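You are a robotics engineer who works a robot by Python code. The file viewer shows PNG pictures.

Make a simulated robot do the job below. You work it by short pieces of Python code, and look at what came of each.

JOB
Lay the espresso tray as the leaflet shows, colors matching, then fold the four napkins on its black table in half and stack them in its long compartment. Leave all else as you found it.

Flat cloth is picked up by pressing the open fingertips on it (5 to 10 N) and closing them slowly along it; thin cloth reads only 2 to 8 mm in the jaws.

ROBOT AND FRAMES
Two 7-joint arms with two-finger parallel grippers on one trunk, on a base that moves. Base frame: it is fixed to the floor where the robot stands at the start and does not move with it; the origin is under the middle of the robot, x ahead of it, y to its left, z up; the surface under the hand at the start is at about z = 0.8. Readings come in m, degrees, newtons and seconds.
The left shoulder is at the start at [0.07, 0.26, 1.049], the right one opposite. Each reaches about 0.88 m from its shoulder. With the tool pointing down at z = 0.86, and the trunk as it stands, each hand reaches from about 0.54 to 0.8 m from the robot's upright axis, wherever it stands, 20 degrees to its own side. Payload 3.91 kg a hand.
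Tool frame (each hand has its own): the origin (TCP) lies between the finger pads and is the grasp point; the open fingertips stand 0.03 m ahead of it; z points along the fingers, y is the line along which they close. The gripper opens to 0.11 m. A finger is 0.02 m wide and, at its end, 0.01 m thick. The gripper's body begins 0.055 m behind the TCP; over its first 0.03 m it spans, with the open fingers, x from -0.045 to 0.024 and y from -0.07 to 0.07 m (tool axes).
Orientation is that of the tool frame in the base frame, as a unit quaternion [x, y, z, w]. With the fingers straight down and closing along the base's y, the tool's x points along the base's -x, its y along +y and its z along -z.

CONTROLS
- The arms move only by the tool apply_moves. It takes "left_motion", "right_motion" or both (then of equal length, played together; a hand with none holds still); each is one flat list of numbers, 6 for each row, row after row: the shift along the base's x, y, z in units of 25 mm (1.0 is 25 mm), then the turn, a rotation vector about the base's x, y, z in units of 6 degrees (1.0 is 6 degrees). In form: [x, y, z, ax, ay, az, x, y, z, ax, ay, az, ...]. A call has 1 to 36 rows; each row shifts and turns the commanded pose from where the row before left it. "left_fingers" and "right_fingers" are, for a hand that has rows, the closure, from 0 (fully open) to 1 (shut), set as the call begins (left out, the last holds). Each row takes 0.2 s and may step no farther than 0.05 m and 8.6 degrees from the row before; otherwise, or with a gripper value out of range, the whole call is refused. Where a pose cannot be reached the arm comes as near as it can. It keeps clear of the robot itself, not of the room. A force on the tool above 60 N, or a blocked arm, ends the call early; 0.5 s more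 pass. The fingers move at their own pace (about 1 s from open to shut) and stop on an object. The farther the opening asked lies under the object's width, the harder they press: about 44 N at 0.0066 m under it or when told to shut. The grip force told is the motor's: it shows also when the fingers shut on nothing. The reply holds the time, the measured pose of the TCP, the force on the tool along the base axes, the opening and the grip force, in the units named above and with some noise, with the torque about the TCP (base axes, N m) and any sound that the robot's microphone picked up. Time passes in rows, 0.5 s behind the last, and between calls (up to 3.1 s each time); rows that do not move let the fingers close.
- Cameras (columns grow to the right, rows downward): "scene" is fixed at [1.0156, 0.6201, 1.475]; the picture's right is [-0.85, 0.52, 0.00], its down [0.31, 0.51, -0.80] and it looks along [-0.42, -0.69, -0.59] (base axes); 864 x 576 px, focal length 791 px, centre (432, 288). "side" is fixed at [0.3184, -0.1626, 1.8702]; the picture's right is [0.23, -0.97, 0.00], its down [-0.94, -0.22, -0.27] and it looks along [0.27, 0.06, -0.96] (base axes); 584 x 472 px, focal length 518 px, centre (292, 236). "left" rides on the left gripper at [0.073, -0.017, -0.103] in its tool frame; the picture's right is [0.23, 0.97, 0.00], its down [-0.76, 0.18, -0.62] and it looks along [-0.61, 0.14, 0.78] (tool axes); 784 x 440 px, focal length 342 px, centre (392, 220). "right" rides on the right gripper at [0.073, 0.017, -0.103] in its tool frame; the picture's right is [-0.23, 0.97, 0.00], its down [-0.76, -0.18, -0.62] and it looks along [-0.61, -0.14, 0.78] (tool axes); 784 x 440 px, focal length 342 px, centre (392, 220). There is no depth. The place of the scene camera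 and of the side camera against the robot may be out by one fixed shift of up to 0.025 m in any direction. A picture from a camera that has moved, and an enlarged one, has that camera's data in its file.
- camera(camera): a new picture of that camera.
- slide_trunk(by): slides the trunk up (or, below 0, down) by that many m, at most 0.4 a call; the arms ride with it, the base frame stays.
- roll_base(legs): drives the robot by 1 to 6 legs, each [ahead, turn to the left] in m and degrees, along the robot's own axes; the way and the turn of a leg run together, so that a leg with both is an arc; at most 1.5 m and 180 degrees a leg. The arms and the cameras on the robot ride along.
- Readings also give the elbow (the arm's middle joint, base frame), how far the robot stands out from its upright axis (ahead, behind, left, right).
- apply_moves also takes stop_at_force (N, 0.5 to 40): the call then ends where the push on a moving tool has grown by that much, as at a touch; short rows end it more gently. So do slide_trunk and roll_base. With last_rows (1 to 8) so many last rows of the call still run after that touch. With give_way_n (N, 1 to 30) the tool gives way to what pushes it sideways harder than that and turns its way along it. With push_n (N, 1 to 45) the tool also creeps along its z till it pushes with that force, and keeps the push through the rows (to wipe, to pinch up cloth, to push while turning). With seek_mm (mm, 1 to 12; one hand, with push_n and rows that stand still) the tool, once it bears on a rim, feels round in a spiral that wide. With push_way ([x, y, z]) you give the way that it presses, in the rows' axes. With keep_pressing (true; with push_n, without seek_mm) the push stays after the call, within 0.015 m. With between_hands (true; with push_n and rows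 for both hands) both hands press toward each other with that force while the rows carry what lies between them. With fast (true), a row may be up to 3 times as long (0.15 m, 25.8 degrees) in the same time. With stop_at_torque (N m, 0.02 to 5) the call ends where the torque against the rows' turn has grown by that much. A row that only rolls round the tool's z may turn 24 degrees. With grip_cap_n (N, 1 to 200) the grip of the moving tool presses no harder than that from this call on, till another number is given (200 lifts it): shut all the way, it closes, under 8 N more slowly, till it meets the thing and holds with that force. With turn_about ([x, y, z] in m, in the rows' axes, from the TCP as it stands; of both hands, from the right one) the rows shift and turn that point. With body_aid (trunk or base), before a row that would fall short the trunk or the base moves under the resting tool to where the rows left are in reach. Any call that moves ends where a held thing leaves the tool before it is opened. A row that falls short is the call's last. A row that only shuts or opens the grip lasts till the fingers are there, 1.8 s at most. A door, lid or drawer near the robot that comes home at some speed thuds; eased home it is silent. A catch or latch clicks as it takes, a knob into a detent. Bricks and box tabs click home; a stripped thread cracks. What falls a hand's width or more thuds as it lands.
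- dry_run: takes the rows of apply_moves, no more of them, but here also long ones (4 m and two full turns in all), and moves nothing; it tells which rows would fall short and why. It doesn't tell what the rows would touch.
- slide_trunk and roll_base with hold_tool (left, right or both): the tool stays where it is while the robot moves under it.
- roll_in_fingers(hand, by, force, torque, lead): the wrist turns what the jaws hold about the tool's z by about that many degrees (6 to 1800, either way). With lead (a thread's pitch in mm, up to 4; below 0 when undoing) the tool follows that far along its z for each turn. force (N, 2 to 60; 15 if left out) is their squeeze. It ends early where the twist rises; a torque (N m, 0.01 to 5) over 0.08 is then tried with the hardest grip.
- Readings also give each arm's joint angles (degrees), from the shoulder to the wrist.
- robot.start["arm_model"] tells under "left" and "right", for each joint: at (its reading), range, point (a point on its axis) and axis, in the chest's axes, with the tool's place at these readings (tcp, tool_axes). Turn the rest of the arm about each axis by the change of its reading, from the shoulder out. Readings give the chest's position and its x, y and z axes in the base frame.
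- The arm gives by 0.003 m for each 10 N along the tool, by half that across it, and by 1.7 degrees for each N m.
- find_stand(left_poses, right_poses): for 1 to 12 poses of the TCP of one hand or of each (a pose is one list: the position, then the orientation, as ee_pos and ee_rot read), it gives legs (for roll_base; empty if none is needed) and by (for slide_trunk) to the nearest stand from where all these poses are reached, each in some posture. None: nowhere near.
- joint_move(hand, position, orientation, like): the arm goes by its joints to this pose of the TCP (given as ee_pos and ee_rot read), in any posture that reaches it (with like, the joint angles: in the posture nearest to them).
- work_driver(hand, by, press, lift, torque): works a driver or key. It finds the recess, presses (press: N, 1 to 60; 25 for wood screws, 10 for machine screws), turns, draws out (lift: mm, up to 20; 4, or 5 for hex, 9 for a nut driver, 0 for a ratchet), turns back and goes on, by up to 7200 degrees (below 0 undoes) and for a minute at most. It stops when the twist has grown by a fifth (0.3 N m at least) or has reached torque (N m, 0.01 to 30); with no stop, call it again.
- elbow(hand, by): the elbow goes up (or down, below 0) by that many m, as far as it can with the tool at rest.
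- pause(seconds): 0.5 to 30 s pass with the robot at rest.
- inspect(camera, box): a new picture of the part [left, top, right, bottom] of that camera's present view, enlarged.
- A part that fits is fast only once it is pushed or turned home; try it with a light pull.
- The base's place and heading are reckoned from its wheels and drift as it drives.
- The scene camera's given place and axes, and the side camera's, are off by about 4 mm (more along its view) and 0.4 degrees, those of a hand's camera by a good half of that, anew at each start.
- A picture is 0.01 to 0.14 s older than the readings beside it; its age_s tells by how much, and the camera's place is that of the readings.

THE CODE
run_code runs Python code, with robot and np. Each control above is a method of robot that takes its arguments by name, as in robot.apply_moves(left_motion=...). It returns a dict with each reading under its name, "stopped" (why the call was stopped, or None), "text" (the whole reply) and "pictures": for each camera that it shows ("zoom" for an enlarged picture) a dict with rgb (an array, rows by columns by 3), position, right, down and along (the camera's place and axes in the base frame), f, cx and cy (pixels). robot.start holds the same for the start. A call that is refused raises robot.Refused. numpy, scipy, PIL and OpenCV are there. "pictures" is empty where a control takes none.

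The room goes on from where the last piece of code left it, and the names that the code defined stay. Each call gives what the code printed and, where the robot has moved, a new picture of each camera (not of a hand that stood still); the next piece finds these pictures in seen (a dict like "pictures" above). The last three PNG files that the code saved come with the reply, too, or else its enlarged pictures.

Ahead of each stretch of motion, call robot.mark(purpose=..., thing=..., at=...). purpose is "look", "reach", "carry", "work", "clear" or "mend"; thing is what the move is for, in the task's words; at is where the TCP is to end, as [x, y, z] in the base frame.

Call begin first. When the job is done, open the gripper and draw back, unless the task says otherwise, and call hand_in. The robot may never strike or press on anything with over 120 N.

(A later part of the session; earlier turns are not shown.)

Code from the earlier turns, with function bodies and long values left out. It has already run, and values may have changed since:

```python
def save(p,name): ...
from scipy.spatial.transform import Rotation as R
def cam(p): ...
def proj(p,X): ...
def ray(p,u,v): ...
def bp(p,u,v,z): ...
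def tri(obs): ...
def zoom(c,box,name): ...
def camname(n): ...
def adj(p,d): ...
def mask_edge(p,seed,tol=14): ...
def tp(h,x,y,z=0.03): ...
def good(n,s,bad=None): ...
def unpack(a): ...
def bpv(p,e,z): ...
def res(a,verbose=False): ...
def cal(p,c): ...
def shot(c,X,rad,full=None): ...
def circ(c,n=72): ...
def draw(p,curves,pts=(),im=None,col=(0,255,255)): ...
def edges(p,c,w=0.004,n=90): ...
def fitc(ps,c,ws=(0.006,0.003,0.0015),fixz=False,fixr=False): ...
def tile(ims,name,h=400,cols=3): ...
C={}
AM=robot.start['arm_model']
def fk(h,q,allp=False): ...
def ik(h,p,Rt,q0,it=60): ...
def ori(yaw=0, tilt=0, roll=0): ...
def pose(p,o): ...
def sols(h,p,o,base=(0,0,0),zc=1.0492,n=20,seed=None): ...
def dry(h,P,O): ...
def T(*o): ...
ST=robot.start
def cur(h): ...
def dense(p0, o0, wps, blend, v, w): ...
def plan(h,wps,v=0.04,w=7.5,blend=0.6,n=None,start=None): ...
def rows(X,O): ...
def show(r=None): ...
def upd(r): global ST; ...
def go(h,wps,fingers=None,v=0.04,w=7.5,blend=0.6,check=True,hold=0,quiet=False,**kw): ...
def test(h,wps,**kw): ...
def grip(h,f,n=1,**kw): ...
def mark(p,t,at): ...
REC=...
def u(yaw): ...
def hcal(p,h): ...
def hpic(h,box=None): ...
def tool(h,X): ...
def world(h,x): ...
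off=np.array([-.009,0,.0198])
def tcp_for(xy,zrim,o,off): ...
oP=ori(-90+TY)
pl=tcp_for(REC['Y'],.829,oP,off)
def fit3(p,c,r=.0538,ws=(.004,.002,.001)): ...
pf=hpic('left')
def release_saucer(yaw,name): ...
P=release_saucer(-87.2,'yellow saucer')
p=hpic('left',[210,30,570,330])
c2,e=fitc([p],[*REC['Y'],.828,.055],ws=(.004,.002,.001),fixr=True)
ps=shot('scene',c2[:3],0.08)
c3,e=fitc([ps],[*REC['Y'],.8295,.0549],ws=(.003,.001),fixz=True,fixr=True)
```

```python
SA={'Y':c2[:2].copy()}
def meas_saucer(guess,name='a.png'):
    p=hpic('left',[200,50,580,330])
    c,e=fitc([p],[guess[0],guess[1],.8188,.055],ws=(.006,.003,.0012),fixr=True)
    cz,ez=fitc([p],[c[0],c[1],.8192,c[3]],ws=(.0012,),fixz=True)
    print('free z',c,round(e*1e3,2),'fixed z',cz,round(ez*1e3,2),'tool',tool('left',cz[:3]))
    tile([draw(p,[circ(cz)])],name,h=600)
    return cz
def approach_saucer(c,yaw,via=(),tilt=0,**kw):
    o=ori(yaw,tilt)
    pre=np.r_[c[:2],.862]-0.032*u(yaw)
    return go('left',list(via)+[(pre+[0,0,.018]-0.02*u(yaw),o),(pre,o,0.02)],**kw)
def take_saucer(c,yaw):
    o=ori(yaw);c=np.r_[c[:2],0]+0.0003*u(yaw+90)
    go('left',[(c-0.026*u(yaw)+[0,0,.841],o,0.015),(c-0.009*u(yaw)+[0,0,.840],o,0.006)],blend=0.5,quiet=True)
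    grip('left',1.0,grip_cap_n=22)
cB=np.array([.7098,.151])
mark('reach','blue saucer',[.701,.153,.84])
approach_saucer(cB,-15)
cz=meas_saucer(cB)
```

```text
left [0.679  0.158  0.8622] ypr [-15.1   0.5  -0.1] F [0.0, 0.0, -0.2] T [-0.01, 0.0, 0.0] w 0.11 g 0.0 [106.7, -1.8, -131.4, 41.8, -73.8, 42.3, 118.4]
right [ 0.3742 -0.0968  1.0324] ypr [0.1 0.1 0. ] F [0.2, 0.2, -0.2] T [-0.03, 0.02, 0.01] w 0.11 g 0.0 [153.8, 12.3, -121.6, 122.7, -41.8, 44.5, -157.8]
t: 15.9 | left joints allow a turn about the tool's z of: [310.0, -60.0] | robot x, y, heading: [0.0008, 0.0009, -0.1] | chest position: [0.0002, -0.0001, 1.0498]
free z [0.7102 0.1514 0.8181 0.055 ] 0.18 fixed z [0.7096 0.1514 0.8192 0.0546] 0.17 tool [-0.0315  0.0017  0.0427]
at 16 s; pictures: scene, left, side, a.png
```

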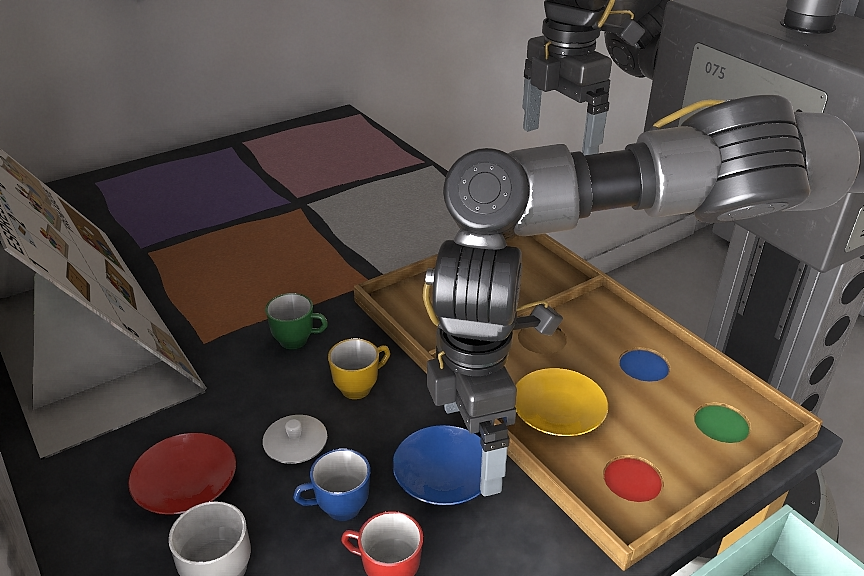

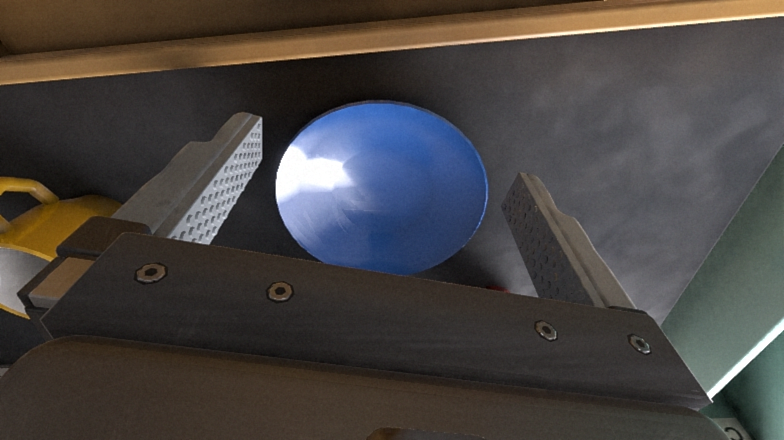

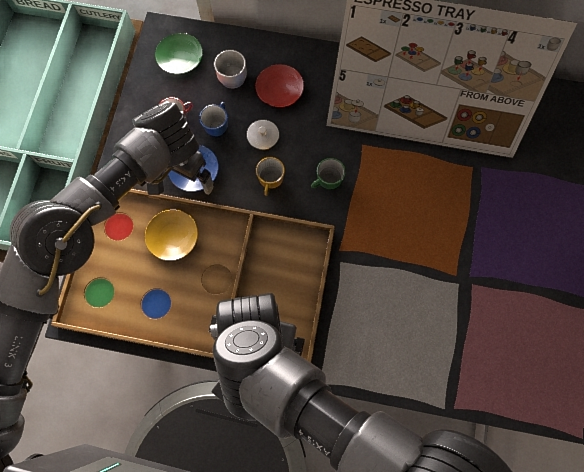

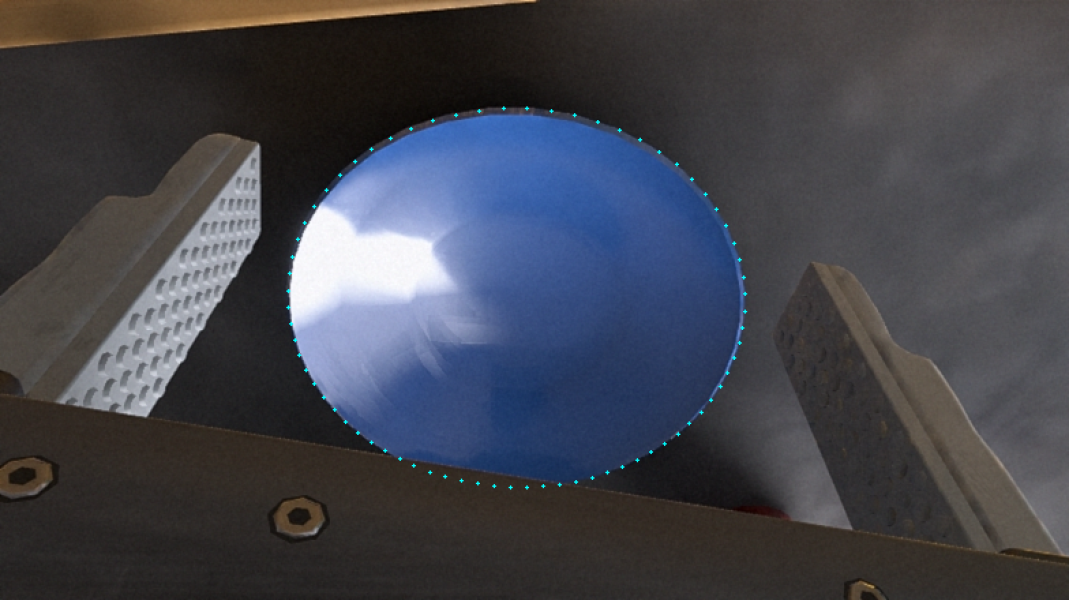

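```python
r=robot.camera(camera='left');print(r.keys());print(r['text']);print(r['pictures']['left']['position'],p['position'])
def fresh():
    r=robot.camera(camera='left')
    if 'left_ee_pos' in r: upd(r)
fresh();print(cur('left')[0])
cz=meas_saucer(cB)
```

```text
dict_keys(['stopped', 'text', 'taken', 'pictures'])
taken
[0.6055 0.1601 0.9663] [0.5286 0.2498 0.9814]
[0.679  0.158  0.8622]
free z [0.7102 0.1514 0.8181 0.055 ] 0.2 fixed z [0.7095 0.1514 0.8192 0.0546] 0.14 tool [-0.0315  0.0016  0.0427]
at 16 s; pictures: a.png
```

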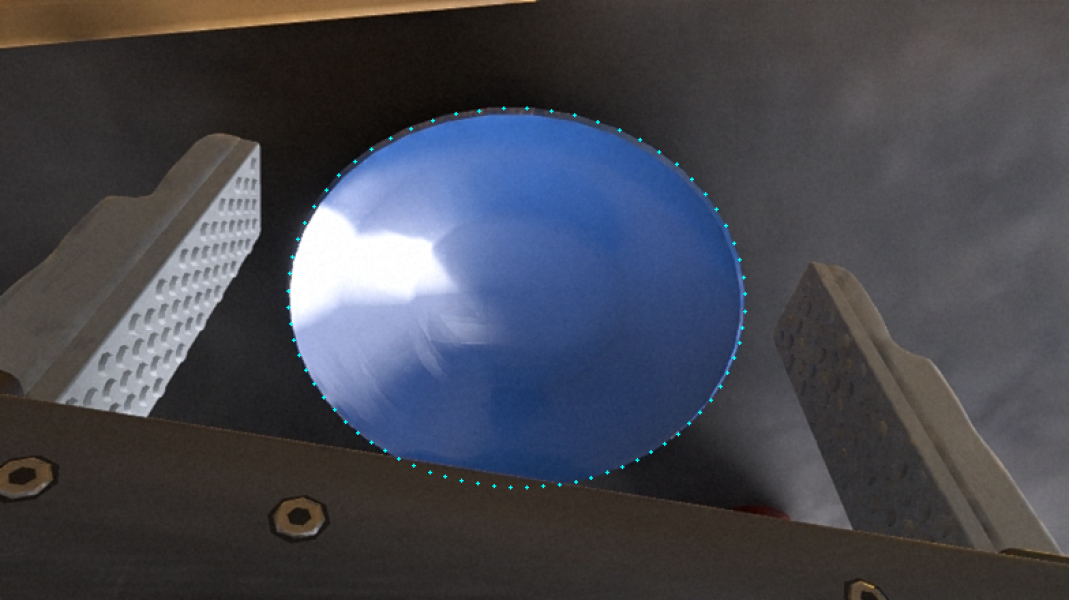

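```python
take_saucer([.7098,.1514],-15)
def held_saucer(name='a.png'):
    p=hpic('left',[210,30,570,290])
    P,Q=cur('left')
    c,e=fitc([p],[*world('left',[-.009,0,.0208]),.0546],ws=(.005,.003,.001),fixz=True)
    print('held',c,round(e*1e3,2),tool('left',c[:3]))
    tile([draw(p,[circ(c)])],name,h=500);return tool('left',c[:3])
o_=held_saucer()
```

```text
left [0.7011 0.1543 0.8396] ypr [-15.1  -0.2   0.3] F [-0.6, -0.1, 0.7] T [-0.04, 0.04, -0.02] w 0.1075 g 20.4 [102.5, -7.7, -144.7, 31.1, -66.3, 53.6, 119.5]
right [ 0.3741 -0.0967  1.0324] ypr [0.1 0.1 0. ] F [0.1, 0.0, -0.2] T [0.01, 0.0, 0.0] w 0.11 g 0.1 [153.8, 12.3, -121.6, 122.7, -41.9, 44.6, -157.8]
t: 17.9 | left joints allow a turn about the tool's z of: [300.0, -60.0] | robot x, y, heading: [0.0008, 0.0009, -0.1] | chest position: [0.0002, -0.0, 1.0493]
held [0.7105 0.1523 0.8188 0.0545] 0.26 [-0.0095  0.0004  0.0208]
at 18 s; pictures: scene, left, side, a.png
```

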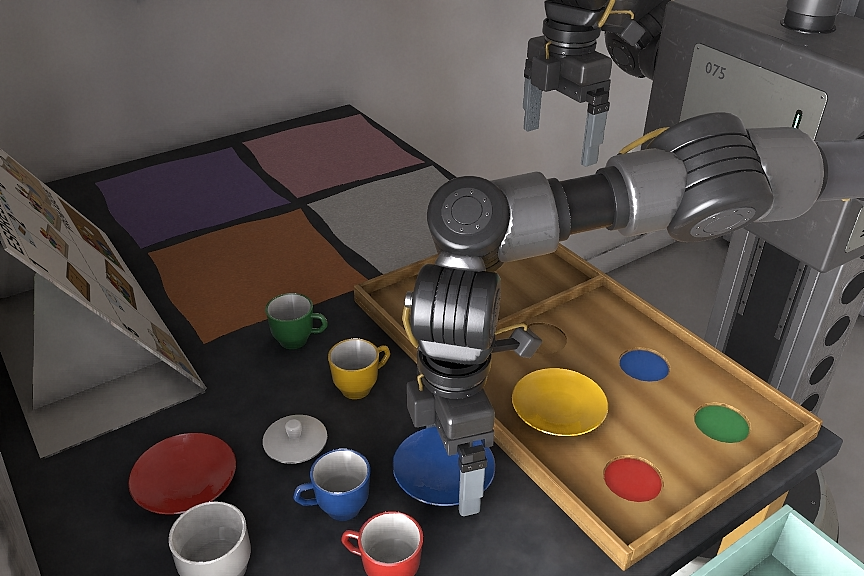

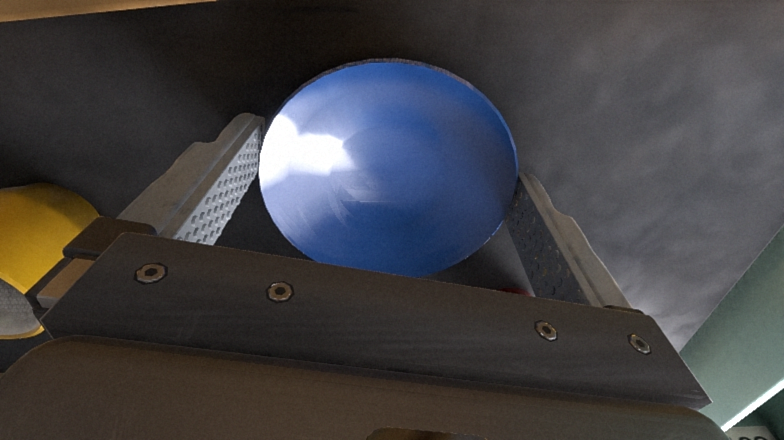

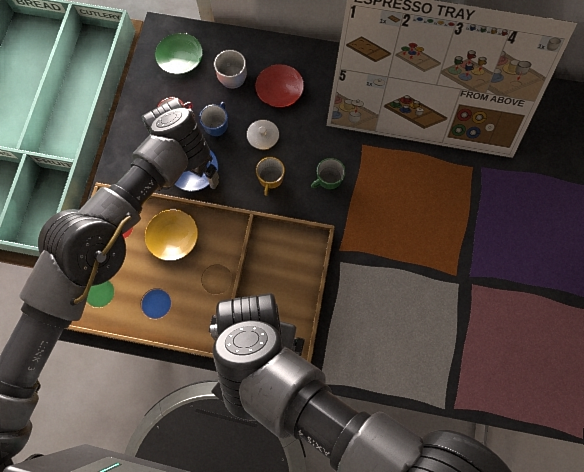

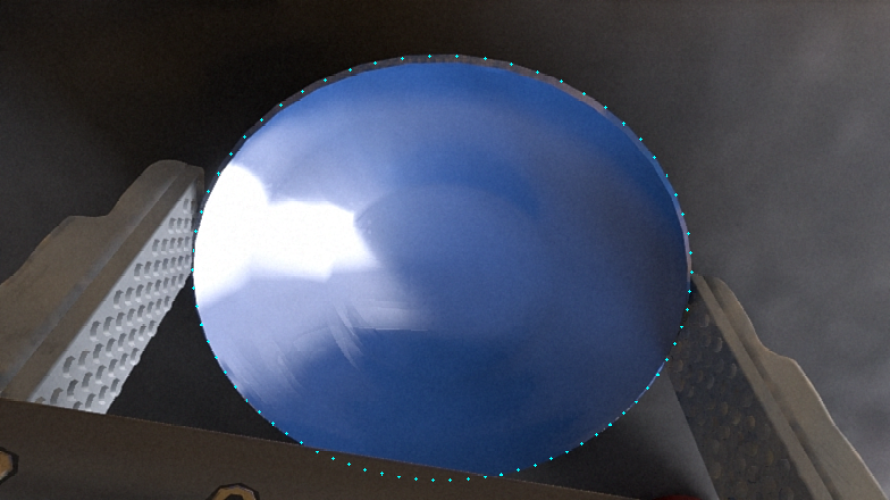

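```python
off=np.array([-.0095,0.0003,.0198])
pl=tcp_for(REC['B'],.829,oP,off)
mark('carry','blue saucer',pl)
P,Q=cur('left')
go('left',[(P+[-0.008,0,.048],Q,0.02),(pl+[0.01,0,.042],oP),(pl+[0,0,.007],oP,0.015)],v=0.038)
o_=held_saucer('b.png');c2=world('left',o_);print('err',c2[:2]-REC['B'])
ps=shot('scene',c2[:3],0.08);c3,e=fitc([ps],[c2[0],c2[1],cur('left')[0][2]-.0198,.0549],ws=(.003,.001),fixz=True,fixr=True);print('scene',c3,e,c3[:2]-REC['B'])
pf=hpic('left')
tile([draw(pf,[circ([*SA['Y'],.8283,.055]),circ([*REC['G'],.812,.031])]),draw(ps,[circ(c3)])],'a.png',h=576)
```

```text
left [0.4063 0.1502 0.8554] ypr [-87.2   0.    0. ] F [0.3, -0.1, -1.0] T [0.02, 0.04, 0.0] w 0.1075 g 20.3 [118.6, 21.1, -113.1, 129.3, -64.0, 13.2, 108.4]
right [ 0.3741 -0.0967  1.0325] ypr [0.1 0.1 0. ] F [0.3, -0.2, -0.2] T [0.04, 0.03, -0.01] w 0.11 g 0.1 [153.8, 12.3, -121.6, 122.7, -41.8, 44.6, -157.8]
t: 21.5 | left joints allow a turn about the tool's z of: [280.0, -60.0] | robot x, y, heading: [0.0008, 0.0009, -0.1] | chest position: [0.0002, -0.0, 1.0497]
held [0.4066 0.1409 0.8346 0.0542] 0.22 [-0.0093 -0.0001  0.0208]
err [-0.0003 -0.0005]
scene [0.4078 0.1416 0.8356 0.0549] 0.00012398712721355815 [0.0009 0.0002]
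at 21 s; pictures: scene, left, side, b.png, a.png
```

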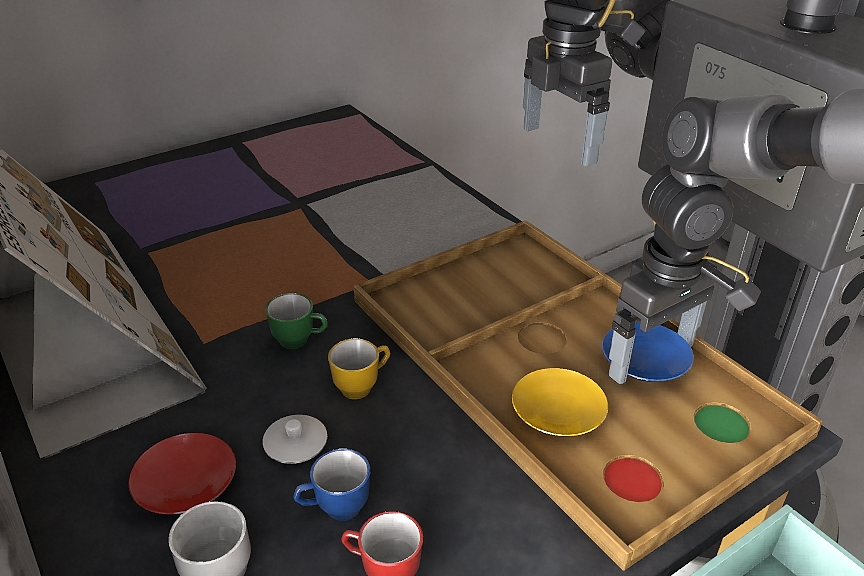

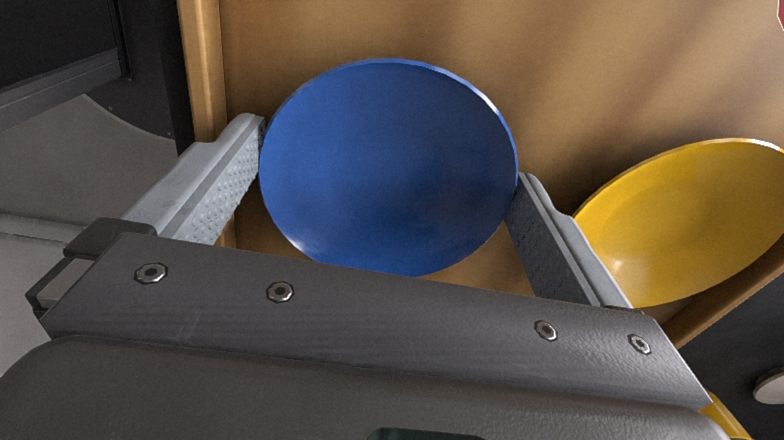

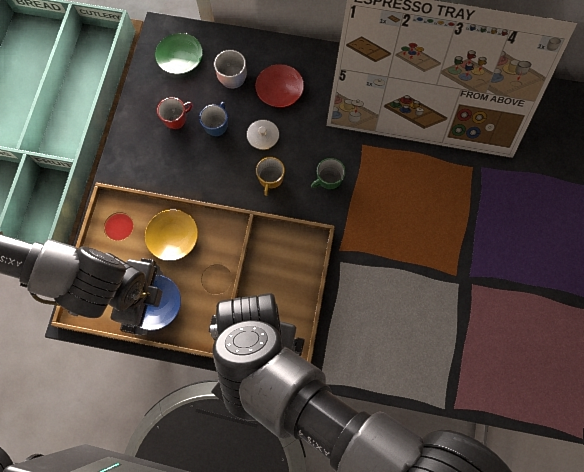

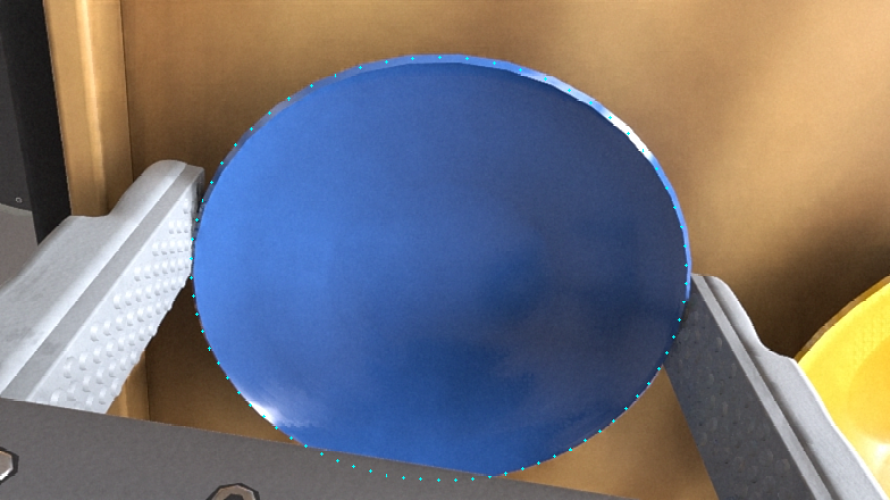

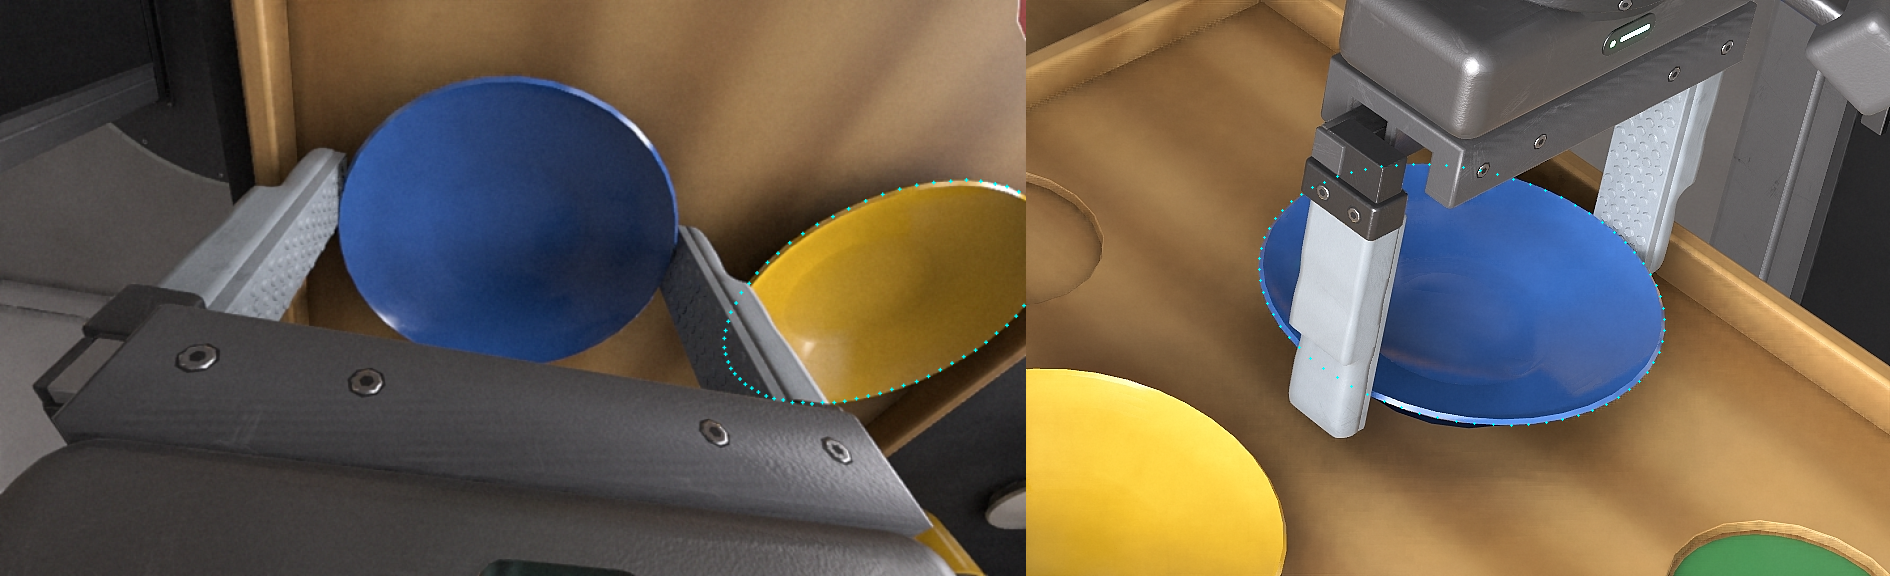

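```python
def set_saucer(name,dxy=(0,0),yaw=-87.2,zlow=.846):
    P,Q=cur('left');o=ori(yaw)
    go('left',[([P[0]+dxy[0],P[1]+dxy[1],zlow],o,0.003)],blend=0,stop_at_force=3)
    P=release_saucer(yaw,name)
    go('left',[(P-0.012*u(yaw),o,0.008),(P-0.02*u(yaw)+[0,0,.03],o,0.02)],blend=0.4,quiet=True)
def check_saucer(k,xy):
    p=hpic('left',[210,30,570,330])
    c2,e=fitc([p],[*xy,.828,.055],ws=(.004,.002,.001),fixr=True);print(c2,e)
    ps=shot('scene',[*REC[k],.83],0.08);c3,e=fitc([ps],[*REC[k],.8295,.0549],ws=(.003,.001),fixz=True,fixr=True);print('scene',c3,e,c3[:2]-REC[k])
    tile([draw(p,[circ(c2)]),draw(ps,[circ(c3)])],'a.png',h=500);return c2,c3
set_saucer('blue saucer')
c2,c3=check_saucer('B',REC['B']);SA['B']=c2[:2]
def arc(b,L,th):
    x,y,h=b;h=np.radians(h);t=np.radians(th)
    d=L*np.array([np.sinc(t/np.pi),(1-np.cos(t))/t if t else 0])
    return (x+d[0]*np.cos(h)-d[1]*np.sin(h),y+d[0]*np.sin(h)+d[1]*np.cos(h),np.degrees(h+t))
def margin(h,q):
    rg=np.array(AM[h]['range']);return np.minimum(q-rg[:,0],rg[:,1]-q).min()
def best(h,p,o,base,zc,n=16):
    S=sols(h,p,o,base,zc,n=n,seed=ST[h+'_joint angles'])
    S=[q for q in S if (q[2]<0)]
    if not S:return None
    q=max(S,key=lambda q:margin(h,q));return np.round(q),round(margin(h,q))
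for L,th in[(.2,-24),(.22,-20),(.25,-15)]:
  b=arc((0,0,0),L,th)
  for zc in(1.2,1.28):
    print(np.round(b,3),zc)
    for nm,p,o in[('sR',[.943,.017,.84],ori(-20)),('sG',[.972,.266,.84],ori(0)),('recR',[.545,.278,.849],oP)]:print('  ',nm,best('left',p,o,b,zc))
```

```text
STOPPED stopped in row 4 (left hand): the force on the tool changed by as much as was asked; the commanded pose now lies on the row's line, as far along as the tool got
left [0.4068 0.1505 0.8498] ypr [-87.2  -0.    0.2] F [-0.6, 0.0, 0.8] T [0.02, -0.08, 0.0] w 0.1075 g 21.0 [117.8, 21.1, -113.3, 129.3, -64.1, 12.2, 108.3]
right [ 0.374  -0.0967  1.0324] ypr [0.1 0.1 0. ] F [0.3, -0.1, -0.2] T [0.01, 0.04, -0.01] w 0.11 g 0.1 [153.8, 12.3, -121.6, 122.7, -41.8, 44.6, -157.8]
t: 23.0 | left joints allow a turn about the tool's z of: [280.0, -60.0] | robot x, y, heading: [0.0008, 0.0009, -0.1] | chest position: [-0.0, -0.0, 1.0496] | stopped in row 4 (left hand): the force on the tool changed by as much as was asked; the commanded pose now lies on the row's line, as far along as the tool got
left [0.4069 0.1505 0.8496] ypr [-87.2  -0.    0.2] F [-0.4, -0.2, 0.2] T [0.02, -0.05, 0.01] w 0.11 g 0.2 [117.8, 21.1, -113.3, 129.3, -64.1, 12.2, 108.3]
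right [ 0.3742 -0.0967  1.0324] ypr [0.1 0.1 0. ] F [0.3, -0.1, -0.2] T [0.01, 0.04, -0.01] w 0.11 g 0.1 [153.8, 12.3, -121.6, 122.7, -41.8, 44.6, -157.8]
t: 23.5 | left joints allow a turn about the tool's z of: [280.0, -60.0] | robot x, y, heading: [0.0008, 0.0009, -0.1] | chest position: [0.0002, -0.0, 1.0497]
[0.4078 0.1391 0.8266 0.055 ] 0.0001137353691780009
scene [0.4081 0.1417 0.8295 0.0549] 0.00010012602049178435 [0.0012 0.0003]
[  0.194  -0.041 -24.   ] 1.2
   sR (array([  91.,   22., -125.,   47.,  -63.,   23.,  125.]), 21)
   sG (array([  87.,   40., -125.,   32.,  -66.,   29.,  113.]), 18)
   recR None
[  0.194  -0.041 -24.   ] 1.28
   sR (array([  79.,   15., -124.,   28.,  -60.,   26.,  117.]), 23)
   sG (array([  74.,   32., -137.,   17.,  -50.,   45.,  122.]), 10)
   recR (array([-24.,  71.,  -8., 137., -80., -36.,  68.]), 4)
[  0.216  -0.038 -20.   ] 1.2
   sR (array([  91.,   17., -126.,   49.,  -62.,   23.,  127.]), 21)
   sG (array([  90.,   38., -128.,   42.,  -63.,   27.,  121.]), 19)
   recR None
[  0.216  -0.038 -20.   ] 1.28
   sR (array([  79.,   11., -125.,   31.,  -60.,   24.,  120.]), 22)
   sG (array([  76.,   29., -129.,   21.,  -57.,   36.,  117.]), 18)
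   recR (array([  84.,   75., -141.,  138.,  -45.,  -40.,   70.]), 6)
[  0.247  -0.033 -15.   ] 1.2
   sR (array([  91.,   11., -125.,   52.,  -62.,   22.,  131.]), 22)
   sG (array([  92.,   35., -128.,   51.,  -61.,   24.,  127.]), 19)
   recR None
[  0.247  -0.033 -15.   ] 1.28
   sR (array([  79.,    6., -121.,   34.,  -62.,   19.,  121.]), 22)
   sG (array([  80.,   29., -126.,   37.,  -56.,   25.,  123.]), 21)
   recR (array([  83.,   65., -142.,  140.,  -46.,  -44.,   77.]), 4)
at 25 s; pictures: scene, left, side, a.png
```

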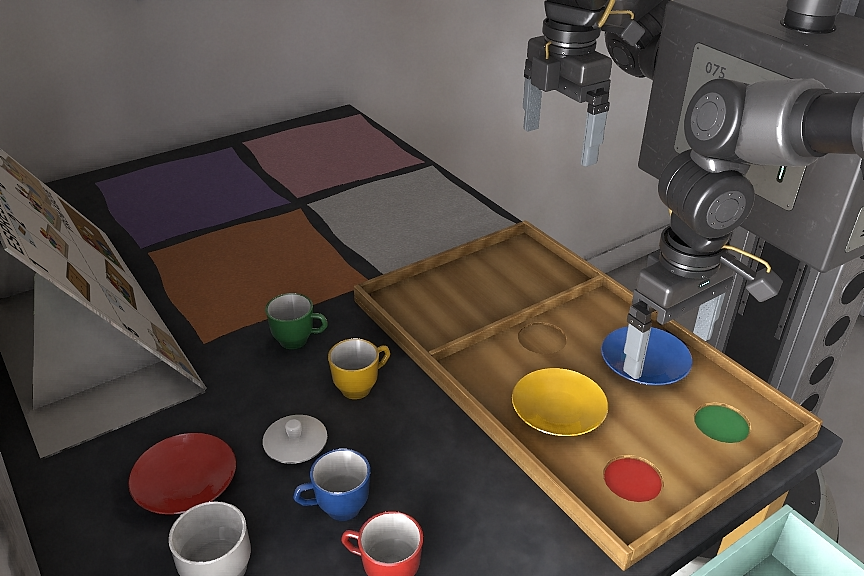

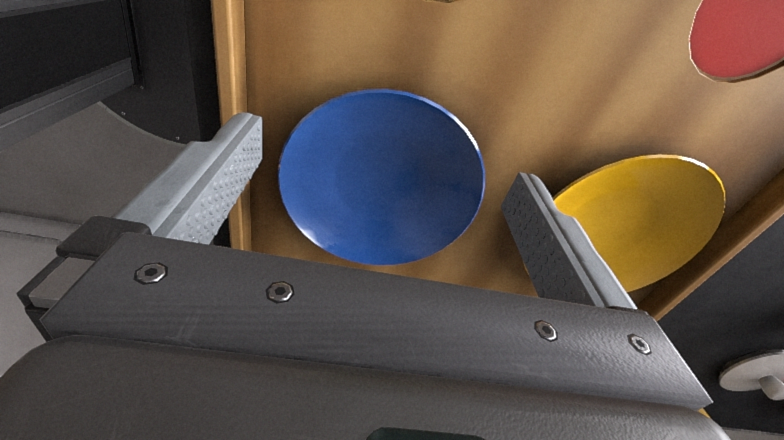

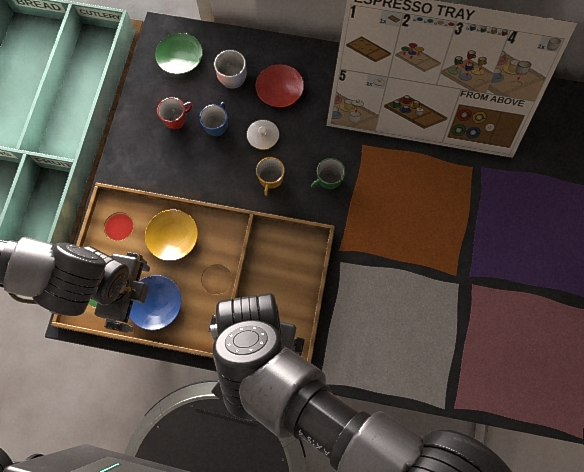

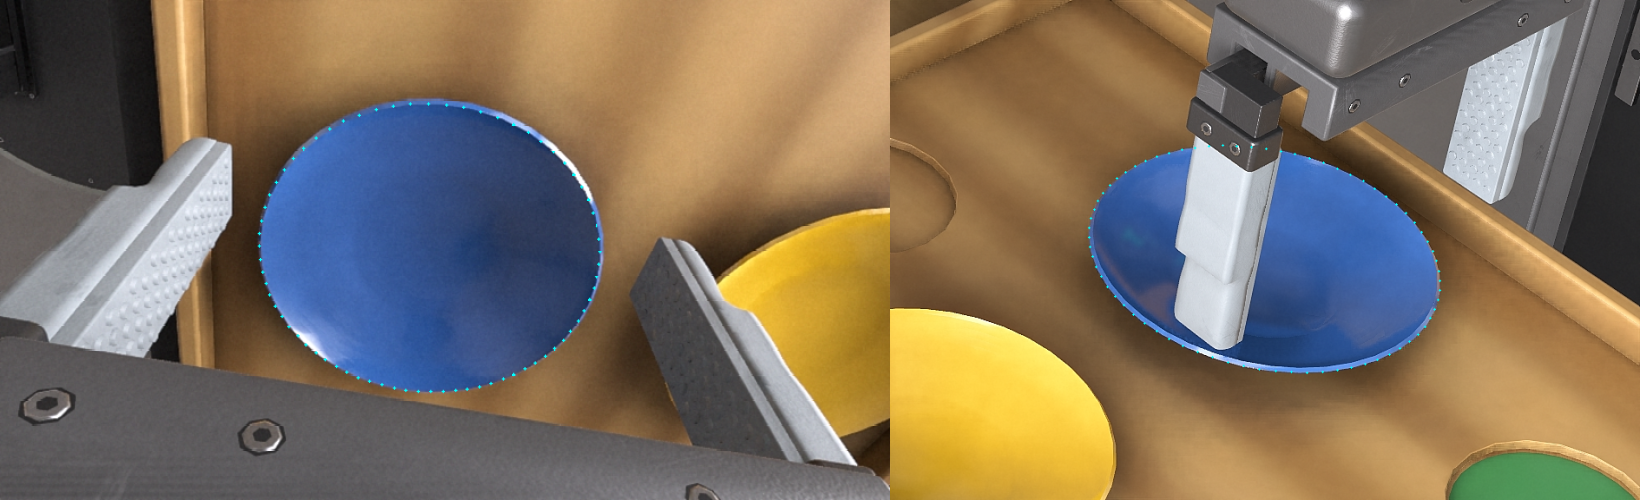

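```python
from scipy.optimize import minimize
def bestq(h,p,o,base,zc,seed,cost=None):
    Rb=R.from_euler('z',base[2],degrees=True)
    pl=Rb.inv().apply(np.array(p)-[base[0],base[1],zc]);Rl=(Rb.inv()*o).as_matrix()
    rg=np.array(AM[h]['range'])
    q,e=ik(h,pl,Rl,seed)
    if e>1e-3:return None,-e*1000
    def pen(q):
        m=np.minimum(q-rg[:,0],rg[:,1]-q);return np.sum(np.exp(-m/8))
    for it in range(25):
        t,Rc,P,A=fk(h,q,True);J=np.vstack([np.cross(A,t-P).T,0.3*A.T]);nv=np.linalg.svd(J)[2][-1]
        c=[(pen(q+s*nv),s) for s in(-6,-2,0,2,6)];s=min(c)[1]
        if s==0:break
        q2,e=ik(h,pl,Rl,q+s*nv,it=8)
        if e>1e-3:break
        q=q2
    return np.round(q),round(margin(h,q))
import time;t0=time.time()
sfar=[85,25,-125,40,-60,25,120];snear=[95,50,-125,130,-55,-20,85]
for L,th in[(.2,-24),(.2,-30),(.22,-20),(.23,-15),(.19,-20)]:
  b=arc((0,0,0),L,th)
  for zc in(1.25,1.3,1.35):
    print(np.round(b,3),zc,[bestq('left',p,o,b,zc,s)[1] for p,o,s in[([.943,.017,.84],ori(-20),sfar),([.972,.266,.84],ori(0),sfar),([.545,.278,.849],oP,snear),([.545,.278,.89],oP,snear)]],bestq('left',[.545,.278,.89],oP,b,zc,snear)[0])
print(time.time()-t0)
```

```text
[  0.194  -0.041 -24.   ] 1.25 [22, 16, 3, np.float64(-16.365619274685603)] None
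[  0.194  -0.041 -24.   ] 1.3 [16, 3, 11, 4] [  58.   86. -105.  140.  -57.  -36.   70.]
[  0.194  -0.041 -24.   ] 1.35 [np.float64(-7.371794090215137), np.float64(-16.083401182020644), 19, 12] [ 40.  82. -95. 132. -46. -38.  61.]
[  0.191  -0.051 -30.   ] 1.25 [23, 24, 4, np.float64(-14.593828046232955)] None
[  0.191  -0.051 -30.   ] 1.3 [26, 18, 11, 5] [-17.  98. -50. 139. -29. -37.  57.]
[  0.191  -0.051 -30.   ] 1.35 [23, 2, 19, 13] [ 10.  90. -77. 131. -29. -38.  52.]
[  0.216  -0.038 -20.   ] 1.25 [22, 22, np.float64(-4.021033028953791), np.float64(-30.67741802955851)] None
[  0.216  -0.038 -20.   ] 1.3 [18, 10, 9, 2] [  69.   79. -116.  142.  -60.  -38.   76.]
[  0.216  -0.038 -20.   ] 1.35 [np.float64(-6.564185539607526), np.float64(-10.193970107279013), 18, 11] [  50.   77. -104.  133.  -51.  -41.   65.]
[  0.227  -0.03  -15.   ] 1.25 [17, 17, np.float64(-4.902673613426696), np.float64(-31.071112543312587)] None
[  0.227  -0.03  -15.   ] 1.3 [np.float64(-1.2922355831652745), 3, 9, 2] [  81.   68. -129.  142.  -59.  -38.   82.]
[  0.227  -0.03  -15.   ] 1.35 [np.float64(-20.670932012628057), np.float64(-17.03258431512819), 18, 10] [  60.   68. -113.  134.  -56.  -41.   72.]
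[  0.186  -0.033 -20.   ] 1.25 [np.float64(-1.2016284763863487), np.float64(-9.31957434414444), 4, np.float64(-13.928286795126171)] None
[  0.186  -0.033 -20.   ] 1.3 [np.float64(-18.541572792879755), np.float64(-19.704829528479898), 12, 6] [  73.   78. -115.  138.  -61.  -33.   76.]
[  0.186  -0.033 -20.   ] 1.35 [np.float64(-31.70879302522827), np.float64(-36.3298792279122), 21, 14] [  56.   75. -107.  130.  -53.  -37.   67.]
0.9760613441467285
at 25 s; pictures: none, as the robot has not moved
```

```python
def chest():
    return np.array(ST['chest position']),R.from_matrix(np.array(ST['chest axes']).T)
def vrows(h,seq):
    cp,cR=chest();X=[cur(h)[0]];O=[cur(h)[1]];lab=[]
    for i,(p,o,b,zc) in enumerate(seq):
        Rb=R.from_euler('z',b[2],degrees=True)
        pw=cp+cR.apply(Rb.inv().apply(np.array(p,float)-[b[0],b[1],zc]));ow=cR*Rb.inv()*o
        X.append(pw);O.append(ow)
    return rows(np.array(X),R.concatenate(O))
def vtest(h,seq): return robot.dry_run(**{h+'_motion':vrows(h,seq)})['text']
for L,th,zc in[(.2,-30,1.3),(.2,-30,1.33),(.2,-35,1.33),(.21,-35,1.35),(.2,-40,1.35)]:
    b=arc((0,0,0),L,th)
    s=[([.88,.03,.92],ori(-25)),([.923,.03,.862],ori(-25)),([.944,.02,.84],ori(-25)),([.93,.03,.93],ori(-25)),([.7,.17,.92],ori(-55)),([.56,.275,.89],oP),([.545,.278,.849],oP),([.545,.298,.88],oP),([.75,.28,.92],ori(-40)),([.92,.27,.9],ori(0)),([.949,.266,.862],ori(0)),([.972,.266,.84],ori(0)),([.96,.266,.93],ori(0))]
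    print(np.round(b,3),zc,vtest('left',[(p,o,b,zc) for p,o in s])[:420])
```

```text
[  0.191  -0.051 -30.   ] 1.3 every row is in reach
[  0.191  -0.051 -30.   ] 1.33 every row is in reach
[  0.188  -0.059 -35.   ] 1.33 every row is in reach
[  0.197  -0.062 -35.   ] 1.35 every row is in reach
[  0.184  -0.067 -40.   ] 1.35 every row is in reach
at 25 s; pictures: scene, side
```

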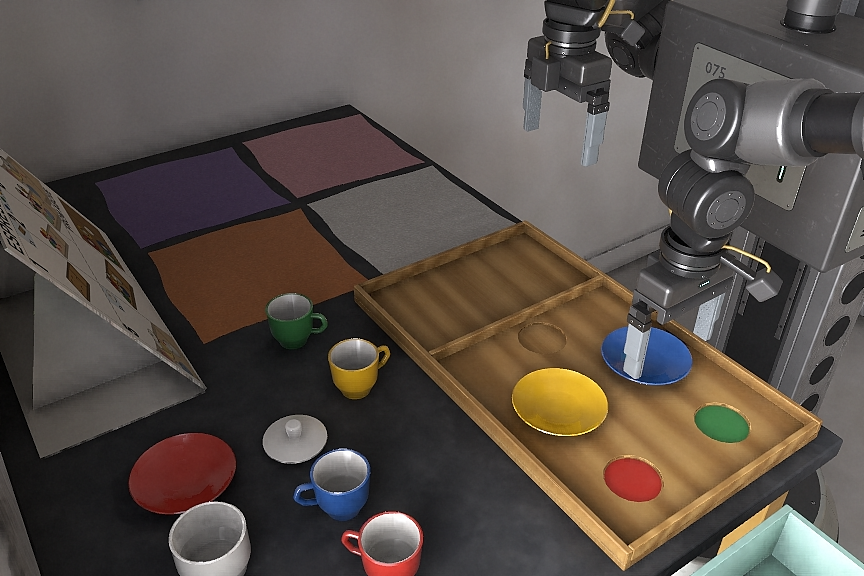

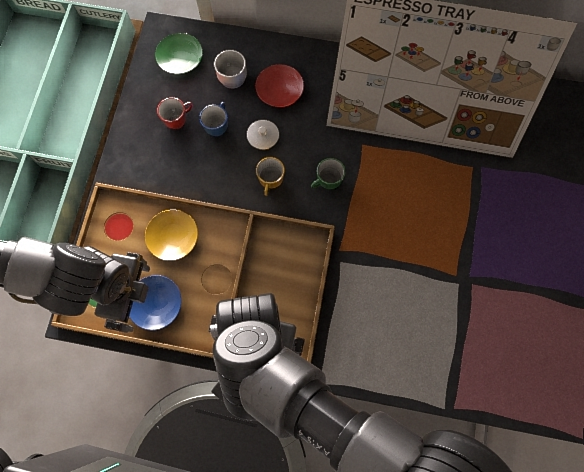

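```python
bB=arc((0,0,0),.2,-30);zc=1.32
HD={'R':-47.1,'B':-10.5,'Y':-177.1,'G':-222.4}
CP={k:C['c'+k][:2].copy() for k in 'RBYG'}
def cupseq(k,dl,tilt):
    y0=HD[k]+dl;y1=-87.2+dl
    a=np.r_[CP[k],.862];b=np.r_[REC[k],.876]
    return [(a+[0,0,.06],ori(y0,tilt)),(a,ori(y0,tilt)),(a+[0,0,.08],ori(y0,tilt)),((a+b)/2+[0,0,.07],ori((y0+y1)/2,tilt)),(b+[0,0,.06],ori(y1,tilt)),(b,ori(y1,tilt)),(b+[0,0,.05],ori(y1,tilt))]
def ok(t): return 'ok' if 'every row' in t else t[t.find('row'):][:110]
for L,th in[(-.15,0),(-.2,0),(-.15,15),(-.15,30),(-.2,15),(-.12,20),(-.2,-10)]:
    b=arc(bB,L,th);sh=np.array(b[:2])+R.from_euler('z',b[2],degrees=True).apply([.07,.26,0])[:2]
    print(np.round(b,3),'shoulder',sh)
    pre=[([.65,.2,.93],ori(-50))]
    print('  sG',ok(vtest('left',[(p,o,b,zc) for p,o in pre+[([.41,.27,.89],oP),([.4,.271,.849],oP),([.4,.29,.88],oP)]])))
    for k,dl,t in[('R',0,0),('B',0,0),('B',-25,20),('Y',30,0),('G',30,0)]:
        print('  ',k,dl,t,ok(vtest('left',[(p,o,b,zc) for p,o in pre+cupseq(k,dl,t)])))
```

```text
[  0.061   0.024 -30.   ] shoulder [0.2517 0.214 ]
  sG ok
   R 0 0 ok
   B 0 0 row 6, 7, 8 (row 6: joint 3, 4 at its end (1 is at the shoulder); short by 0.04 m and 7.0 degrees; the last po
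   B -25 20 row 6 (row 6: joint 3, 4 at its end (1 is at the shoulder); short by 0.012 m and 2.0 degrees; another posture 
   Y 30 0 ok
   G 30 0 row 3, 6, 7, 8 (row 3: joint 3 at its end (1 is at the shoulder); short by 0.027 m and 0.0 degrees; the last p
[  0.018   0.049 -30.   ] shoulder [0.2084 0.239 ]
  sG ok
   R 0 0 ok
   B 0 0 row 3 (row 3: joint 3 at its end (1 is at the shoulder); short by 0.011 m and 0.0 degrees; another posture of 
   B -25 20 ok
   Y 30 0 ok
   G 30 0 row 2, 3, 4, 5, 6, 8 (row 2: joint 3 at its end (1 is at the shoulder); short by 0.051 m and 20.0 degrees; the
[  0.053   0.006 -15.   ] shoulder [0.1877 0.2391]
  sG ok
   R 0 0 row 3, 4 (row 3: joint 3 at its end (1 is at the shoulder); short by 0.049 m and 0.0 degrees; another posture 
   B 0 0 row 2, 3, 4 (row 2: joint 3 at its end (1 is at the shoulder); short by 0.012 m and 2.0 degrees; another postu
   B -25 20 ok
   Y 30 0 ok
   G 30 0 row 2, 3, 4, 5 (row 2: joint 3 at its end (1 is at the shoulder); short by 0.078 m and 31.0 degrees; another p
[ 0.048 -0.013  0.   ] shoulder [0.1177 0.2472]
  sG ok
   R 0 0 row 2, 3, 4, 5 (row 2: joint 3 at its end (1 is at the shoulder); short by 0.072 m and 1.0 degrees; another po
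   B 0 0 row 2, 3, 4, 5 (row 2: joint 3 at its end (1 is at the shoulder); short by 0.086 m and 19.0 degrees; another p
   B -25 20 row 2, 3, 4 (row 2: joint 3 at its end (1 is at the shoulder); short by 0.011 m and 1.0 degrees; another postu
   Y 30 0 row 2, 3, 4, 5 (row 2: joint 3 at its end (1 is at the shoulder); short by 0.059 m and 24.0 degrees; another p
   G 30 0 row 2, 3, 4, 5 (row 2: joint 3 at its end (1 is at the shoulder); short by 0.177 m and 70.0 degrees; another p
[  0.007   0.025 -15.   ] shoulder [0.1416 0.2582]
  sG ok
   R 0 0 row 2, 3, 4 (row 2: joint 3 at its end (1 is at the shoulder); short by 0.046 m and 1.0 degrees; another postu
   B 0 0 row 2, 3, 4, 5 (row 2: joint 3 at its end (1 is at the shoulder); short by 0.061 m and 13.0 degrees; another p
   B -25 20 row 3 (row 3: joint 3 at its end (1 is at the shoulder); short by 0.009 m and 0.0 degrees; another posture of 
   Y 30 0 row 2, 3, 4 (row 2: joint 3 at its end (1 is at the shoulder); short by 0.032 m and 13.0 degrees; another post
   G 30 0 row 2, 3, 4, 5 (row 2: joint 3 at its end (1 is at the shoulder); short by 0.148 m and 58.0 degrees; another p
[  0.079  -0.01  -10.   ] shoulder [0.1929 0.2336]
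  sG ok
   R 0 0 row 3 (row 3: joint 3 at its end (1 is at the shoulder); short by 0.03 m and 0.0 degrees; another posture of t
   B 0 0 row 2, 3, 4 (row 2: joint 3 at its end (1 is at the shoulder); short by 0.007 m and 1.0 degrees; another postu
   B -25 20 ok
   Y 30 0 ok
   G 30 0 row 2, 3, 4, 5 (row 2: joint 3 at its end (1 is at the shoulder); short by 0.069 m and 27.0 degrees; another p
[  0.027   0.063 -40.   ] shoulder [0.2481 0.2176]
  sG ok
   R 0 0 ok
   B 0 0 row 6, 8 (row 6: joint 4 at its end (1 is at the shoulder); short by 0.038 m and 7.0 degrees; the last pose is
   B -25 20 row 6 (row 6: joint 3, 4 at its end (1 is at the shoulder); short by 0.01 m and 2.0 degrees; another posture o
   Y 30 0 ok
   G 30 0 row 3, 6, 7, 8 (row 3: joint 3 at its end (1 is at the shoulder); short by 0.039 m and 0.0 degrees; the last p
at 25 s; pictures: scene, side
```

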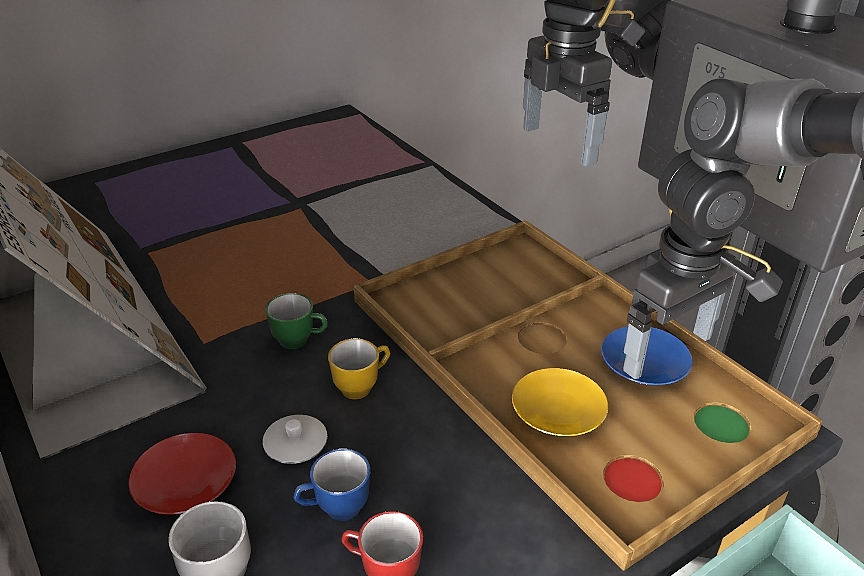

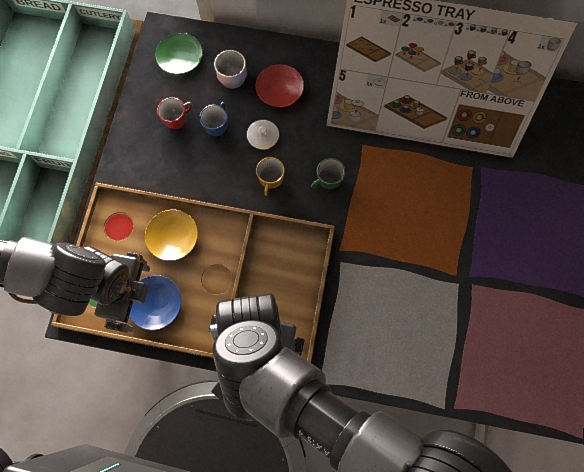

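```python
mark('reach','red saucer',[.944,.02,.84])
r=upd(robot.slide_trunk(by=0.27));show()
r=upd(robot.roll_base(legs=[[0.2,-30.0]]));show()
```

```text
left [0.4059 0.1707 1.1485] ypr [-87.2   0.3  -0.4] F [-0.4, 0.4, -0.1] T [-0.06, -0.05, 0.0] w 0.11 g 0.0 [121.9, 24.8, -112.5, 130.4, -65.4, 17.2, 106.1]
right [ 0.3747 -0.0963  1.3015] ypr [0.1 0.1 0. ] F [0.4, 0.0, 0.1] T [-0.01, 0.05, -0.01] w 0.11 g 0.0 [153.7, 12.3, -121.5, 122.7, -42.0, 44.5, -157.8]
t: 28.8 | robot x, y, heading: [0.0008, 0.0009, -0.1] | chest position: [0.0005, -0.0, 1.3193]
left [ 0.6239 -0.1094  1.1499] ypr [-117.7    0.2   -0.4] F [-0.2, 0.2, 0.1] T [-0.03, -0.02, 0.0] w 0.11 g 0.1 [122.0, 24.9, -112.4, 130.4, -65.4, 17.4, 106.1]
right [ 0.461  -0.3235  1.3024] ypr [-30.4   0.1  -0. ] F [-0.1, -0.4, -0.1] T [0.05, -0.02, 0.0] w 0.11 g 0.1 [153.7, 12.3, -121.4, 122.7, -42.0, 44.6, -157.8]
t: 31.4 | robot x, y, heading: [0.188, -0.0551, -30.6] | chest position: [0.1878, -0.0505, 1.3193]
at 31 s; pictures: scene, right, left, side
```

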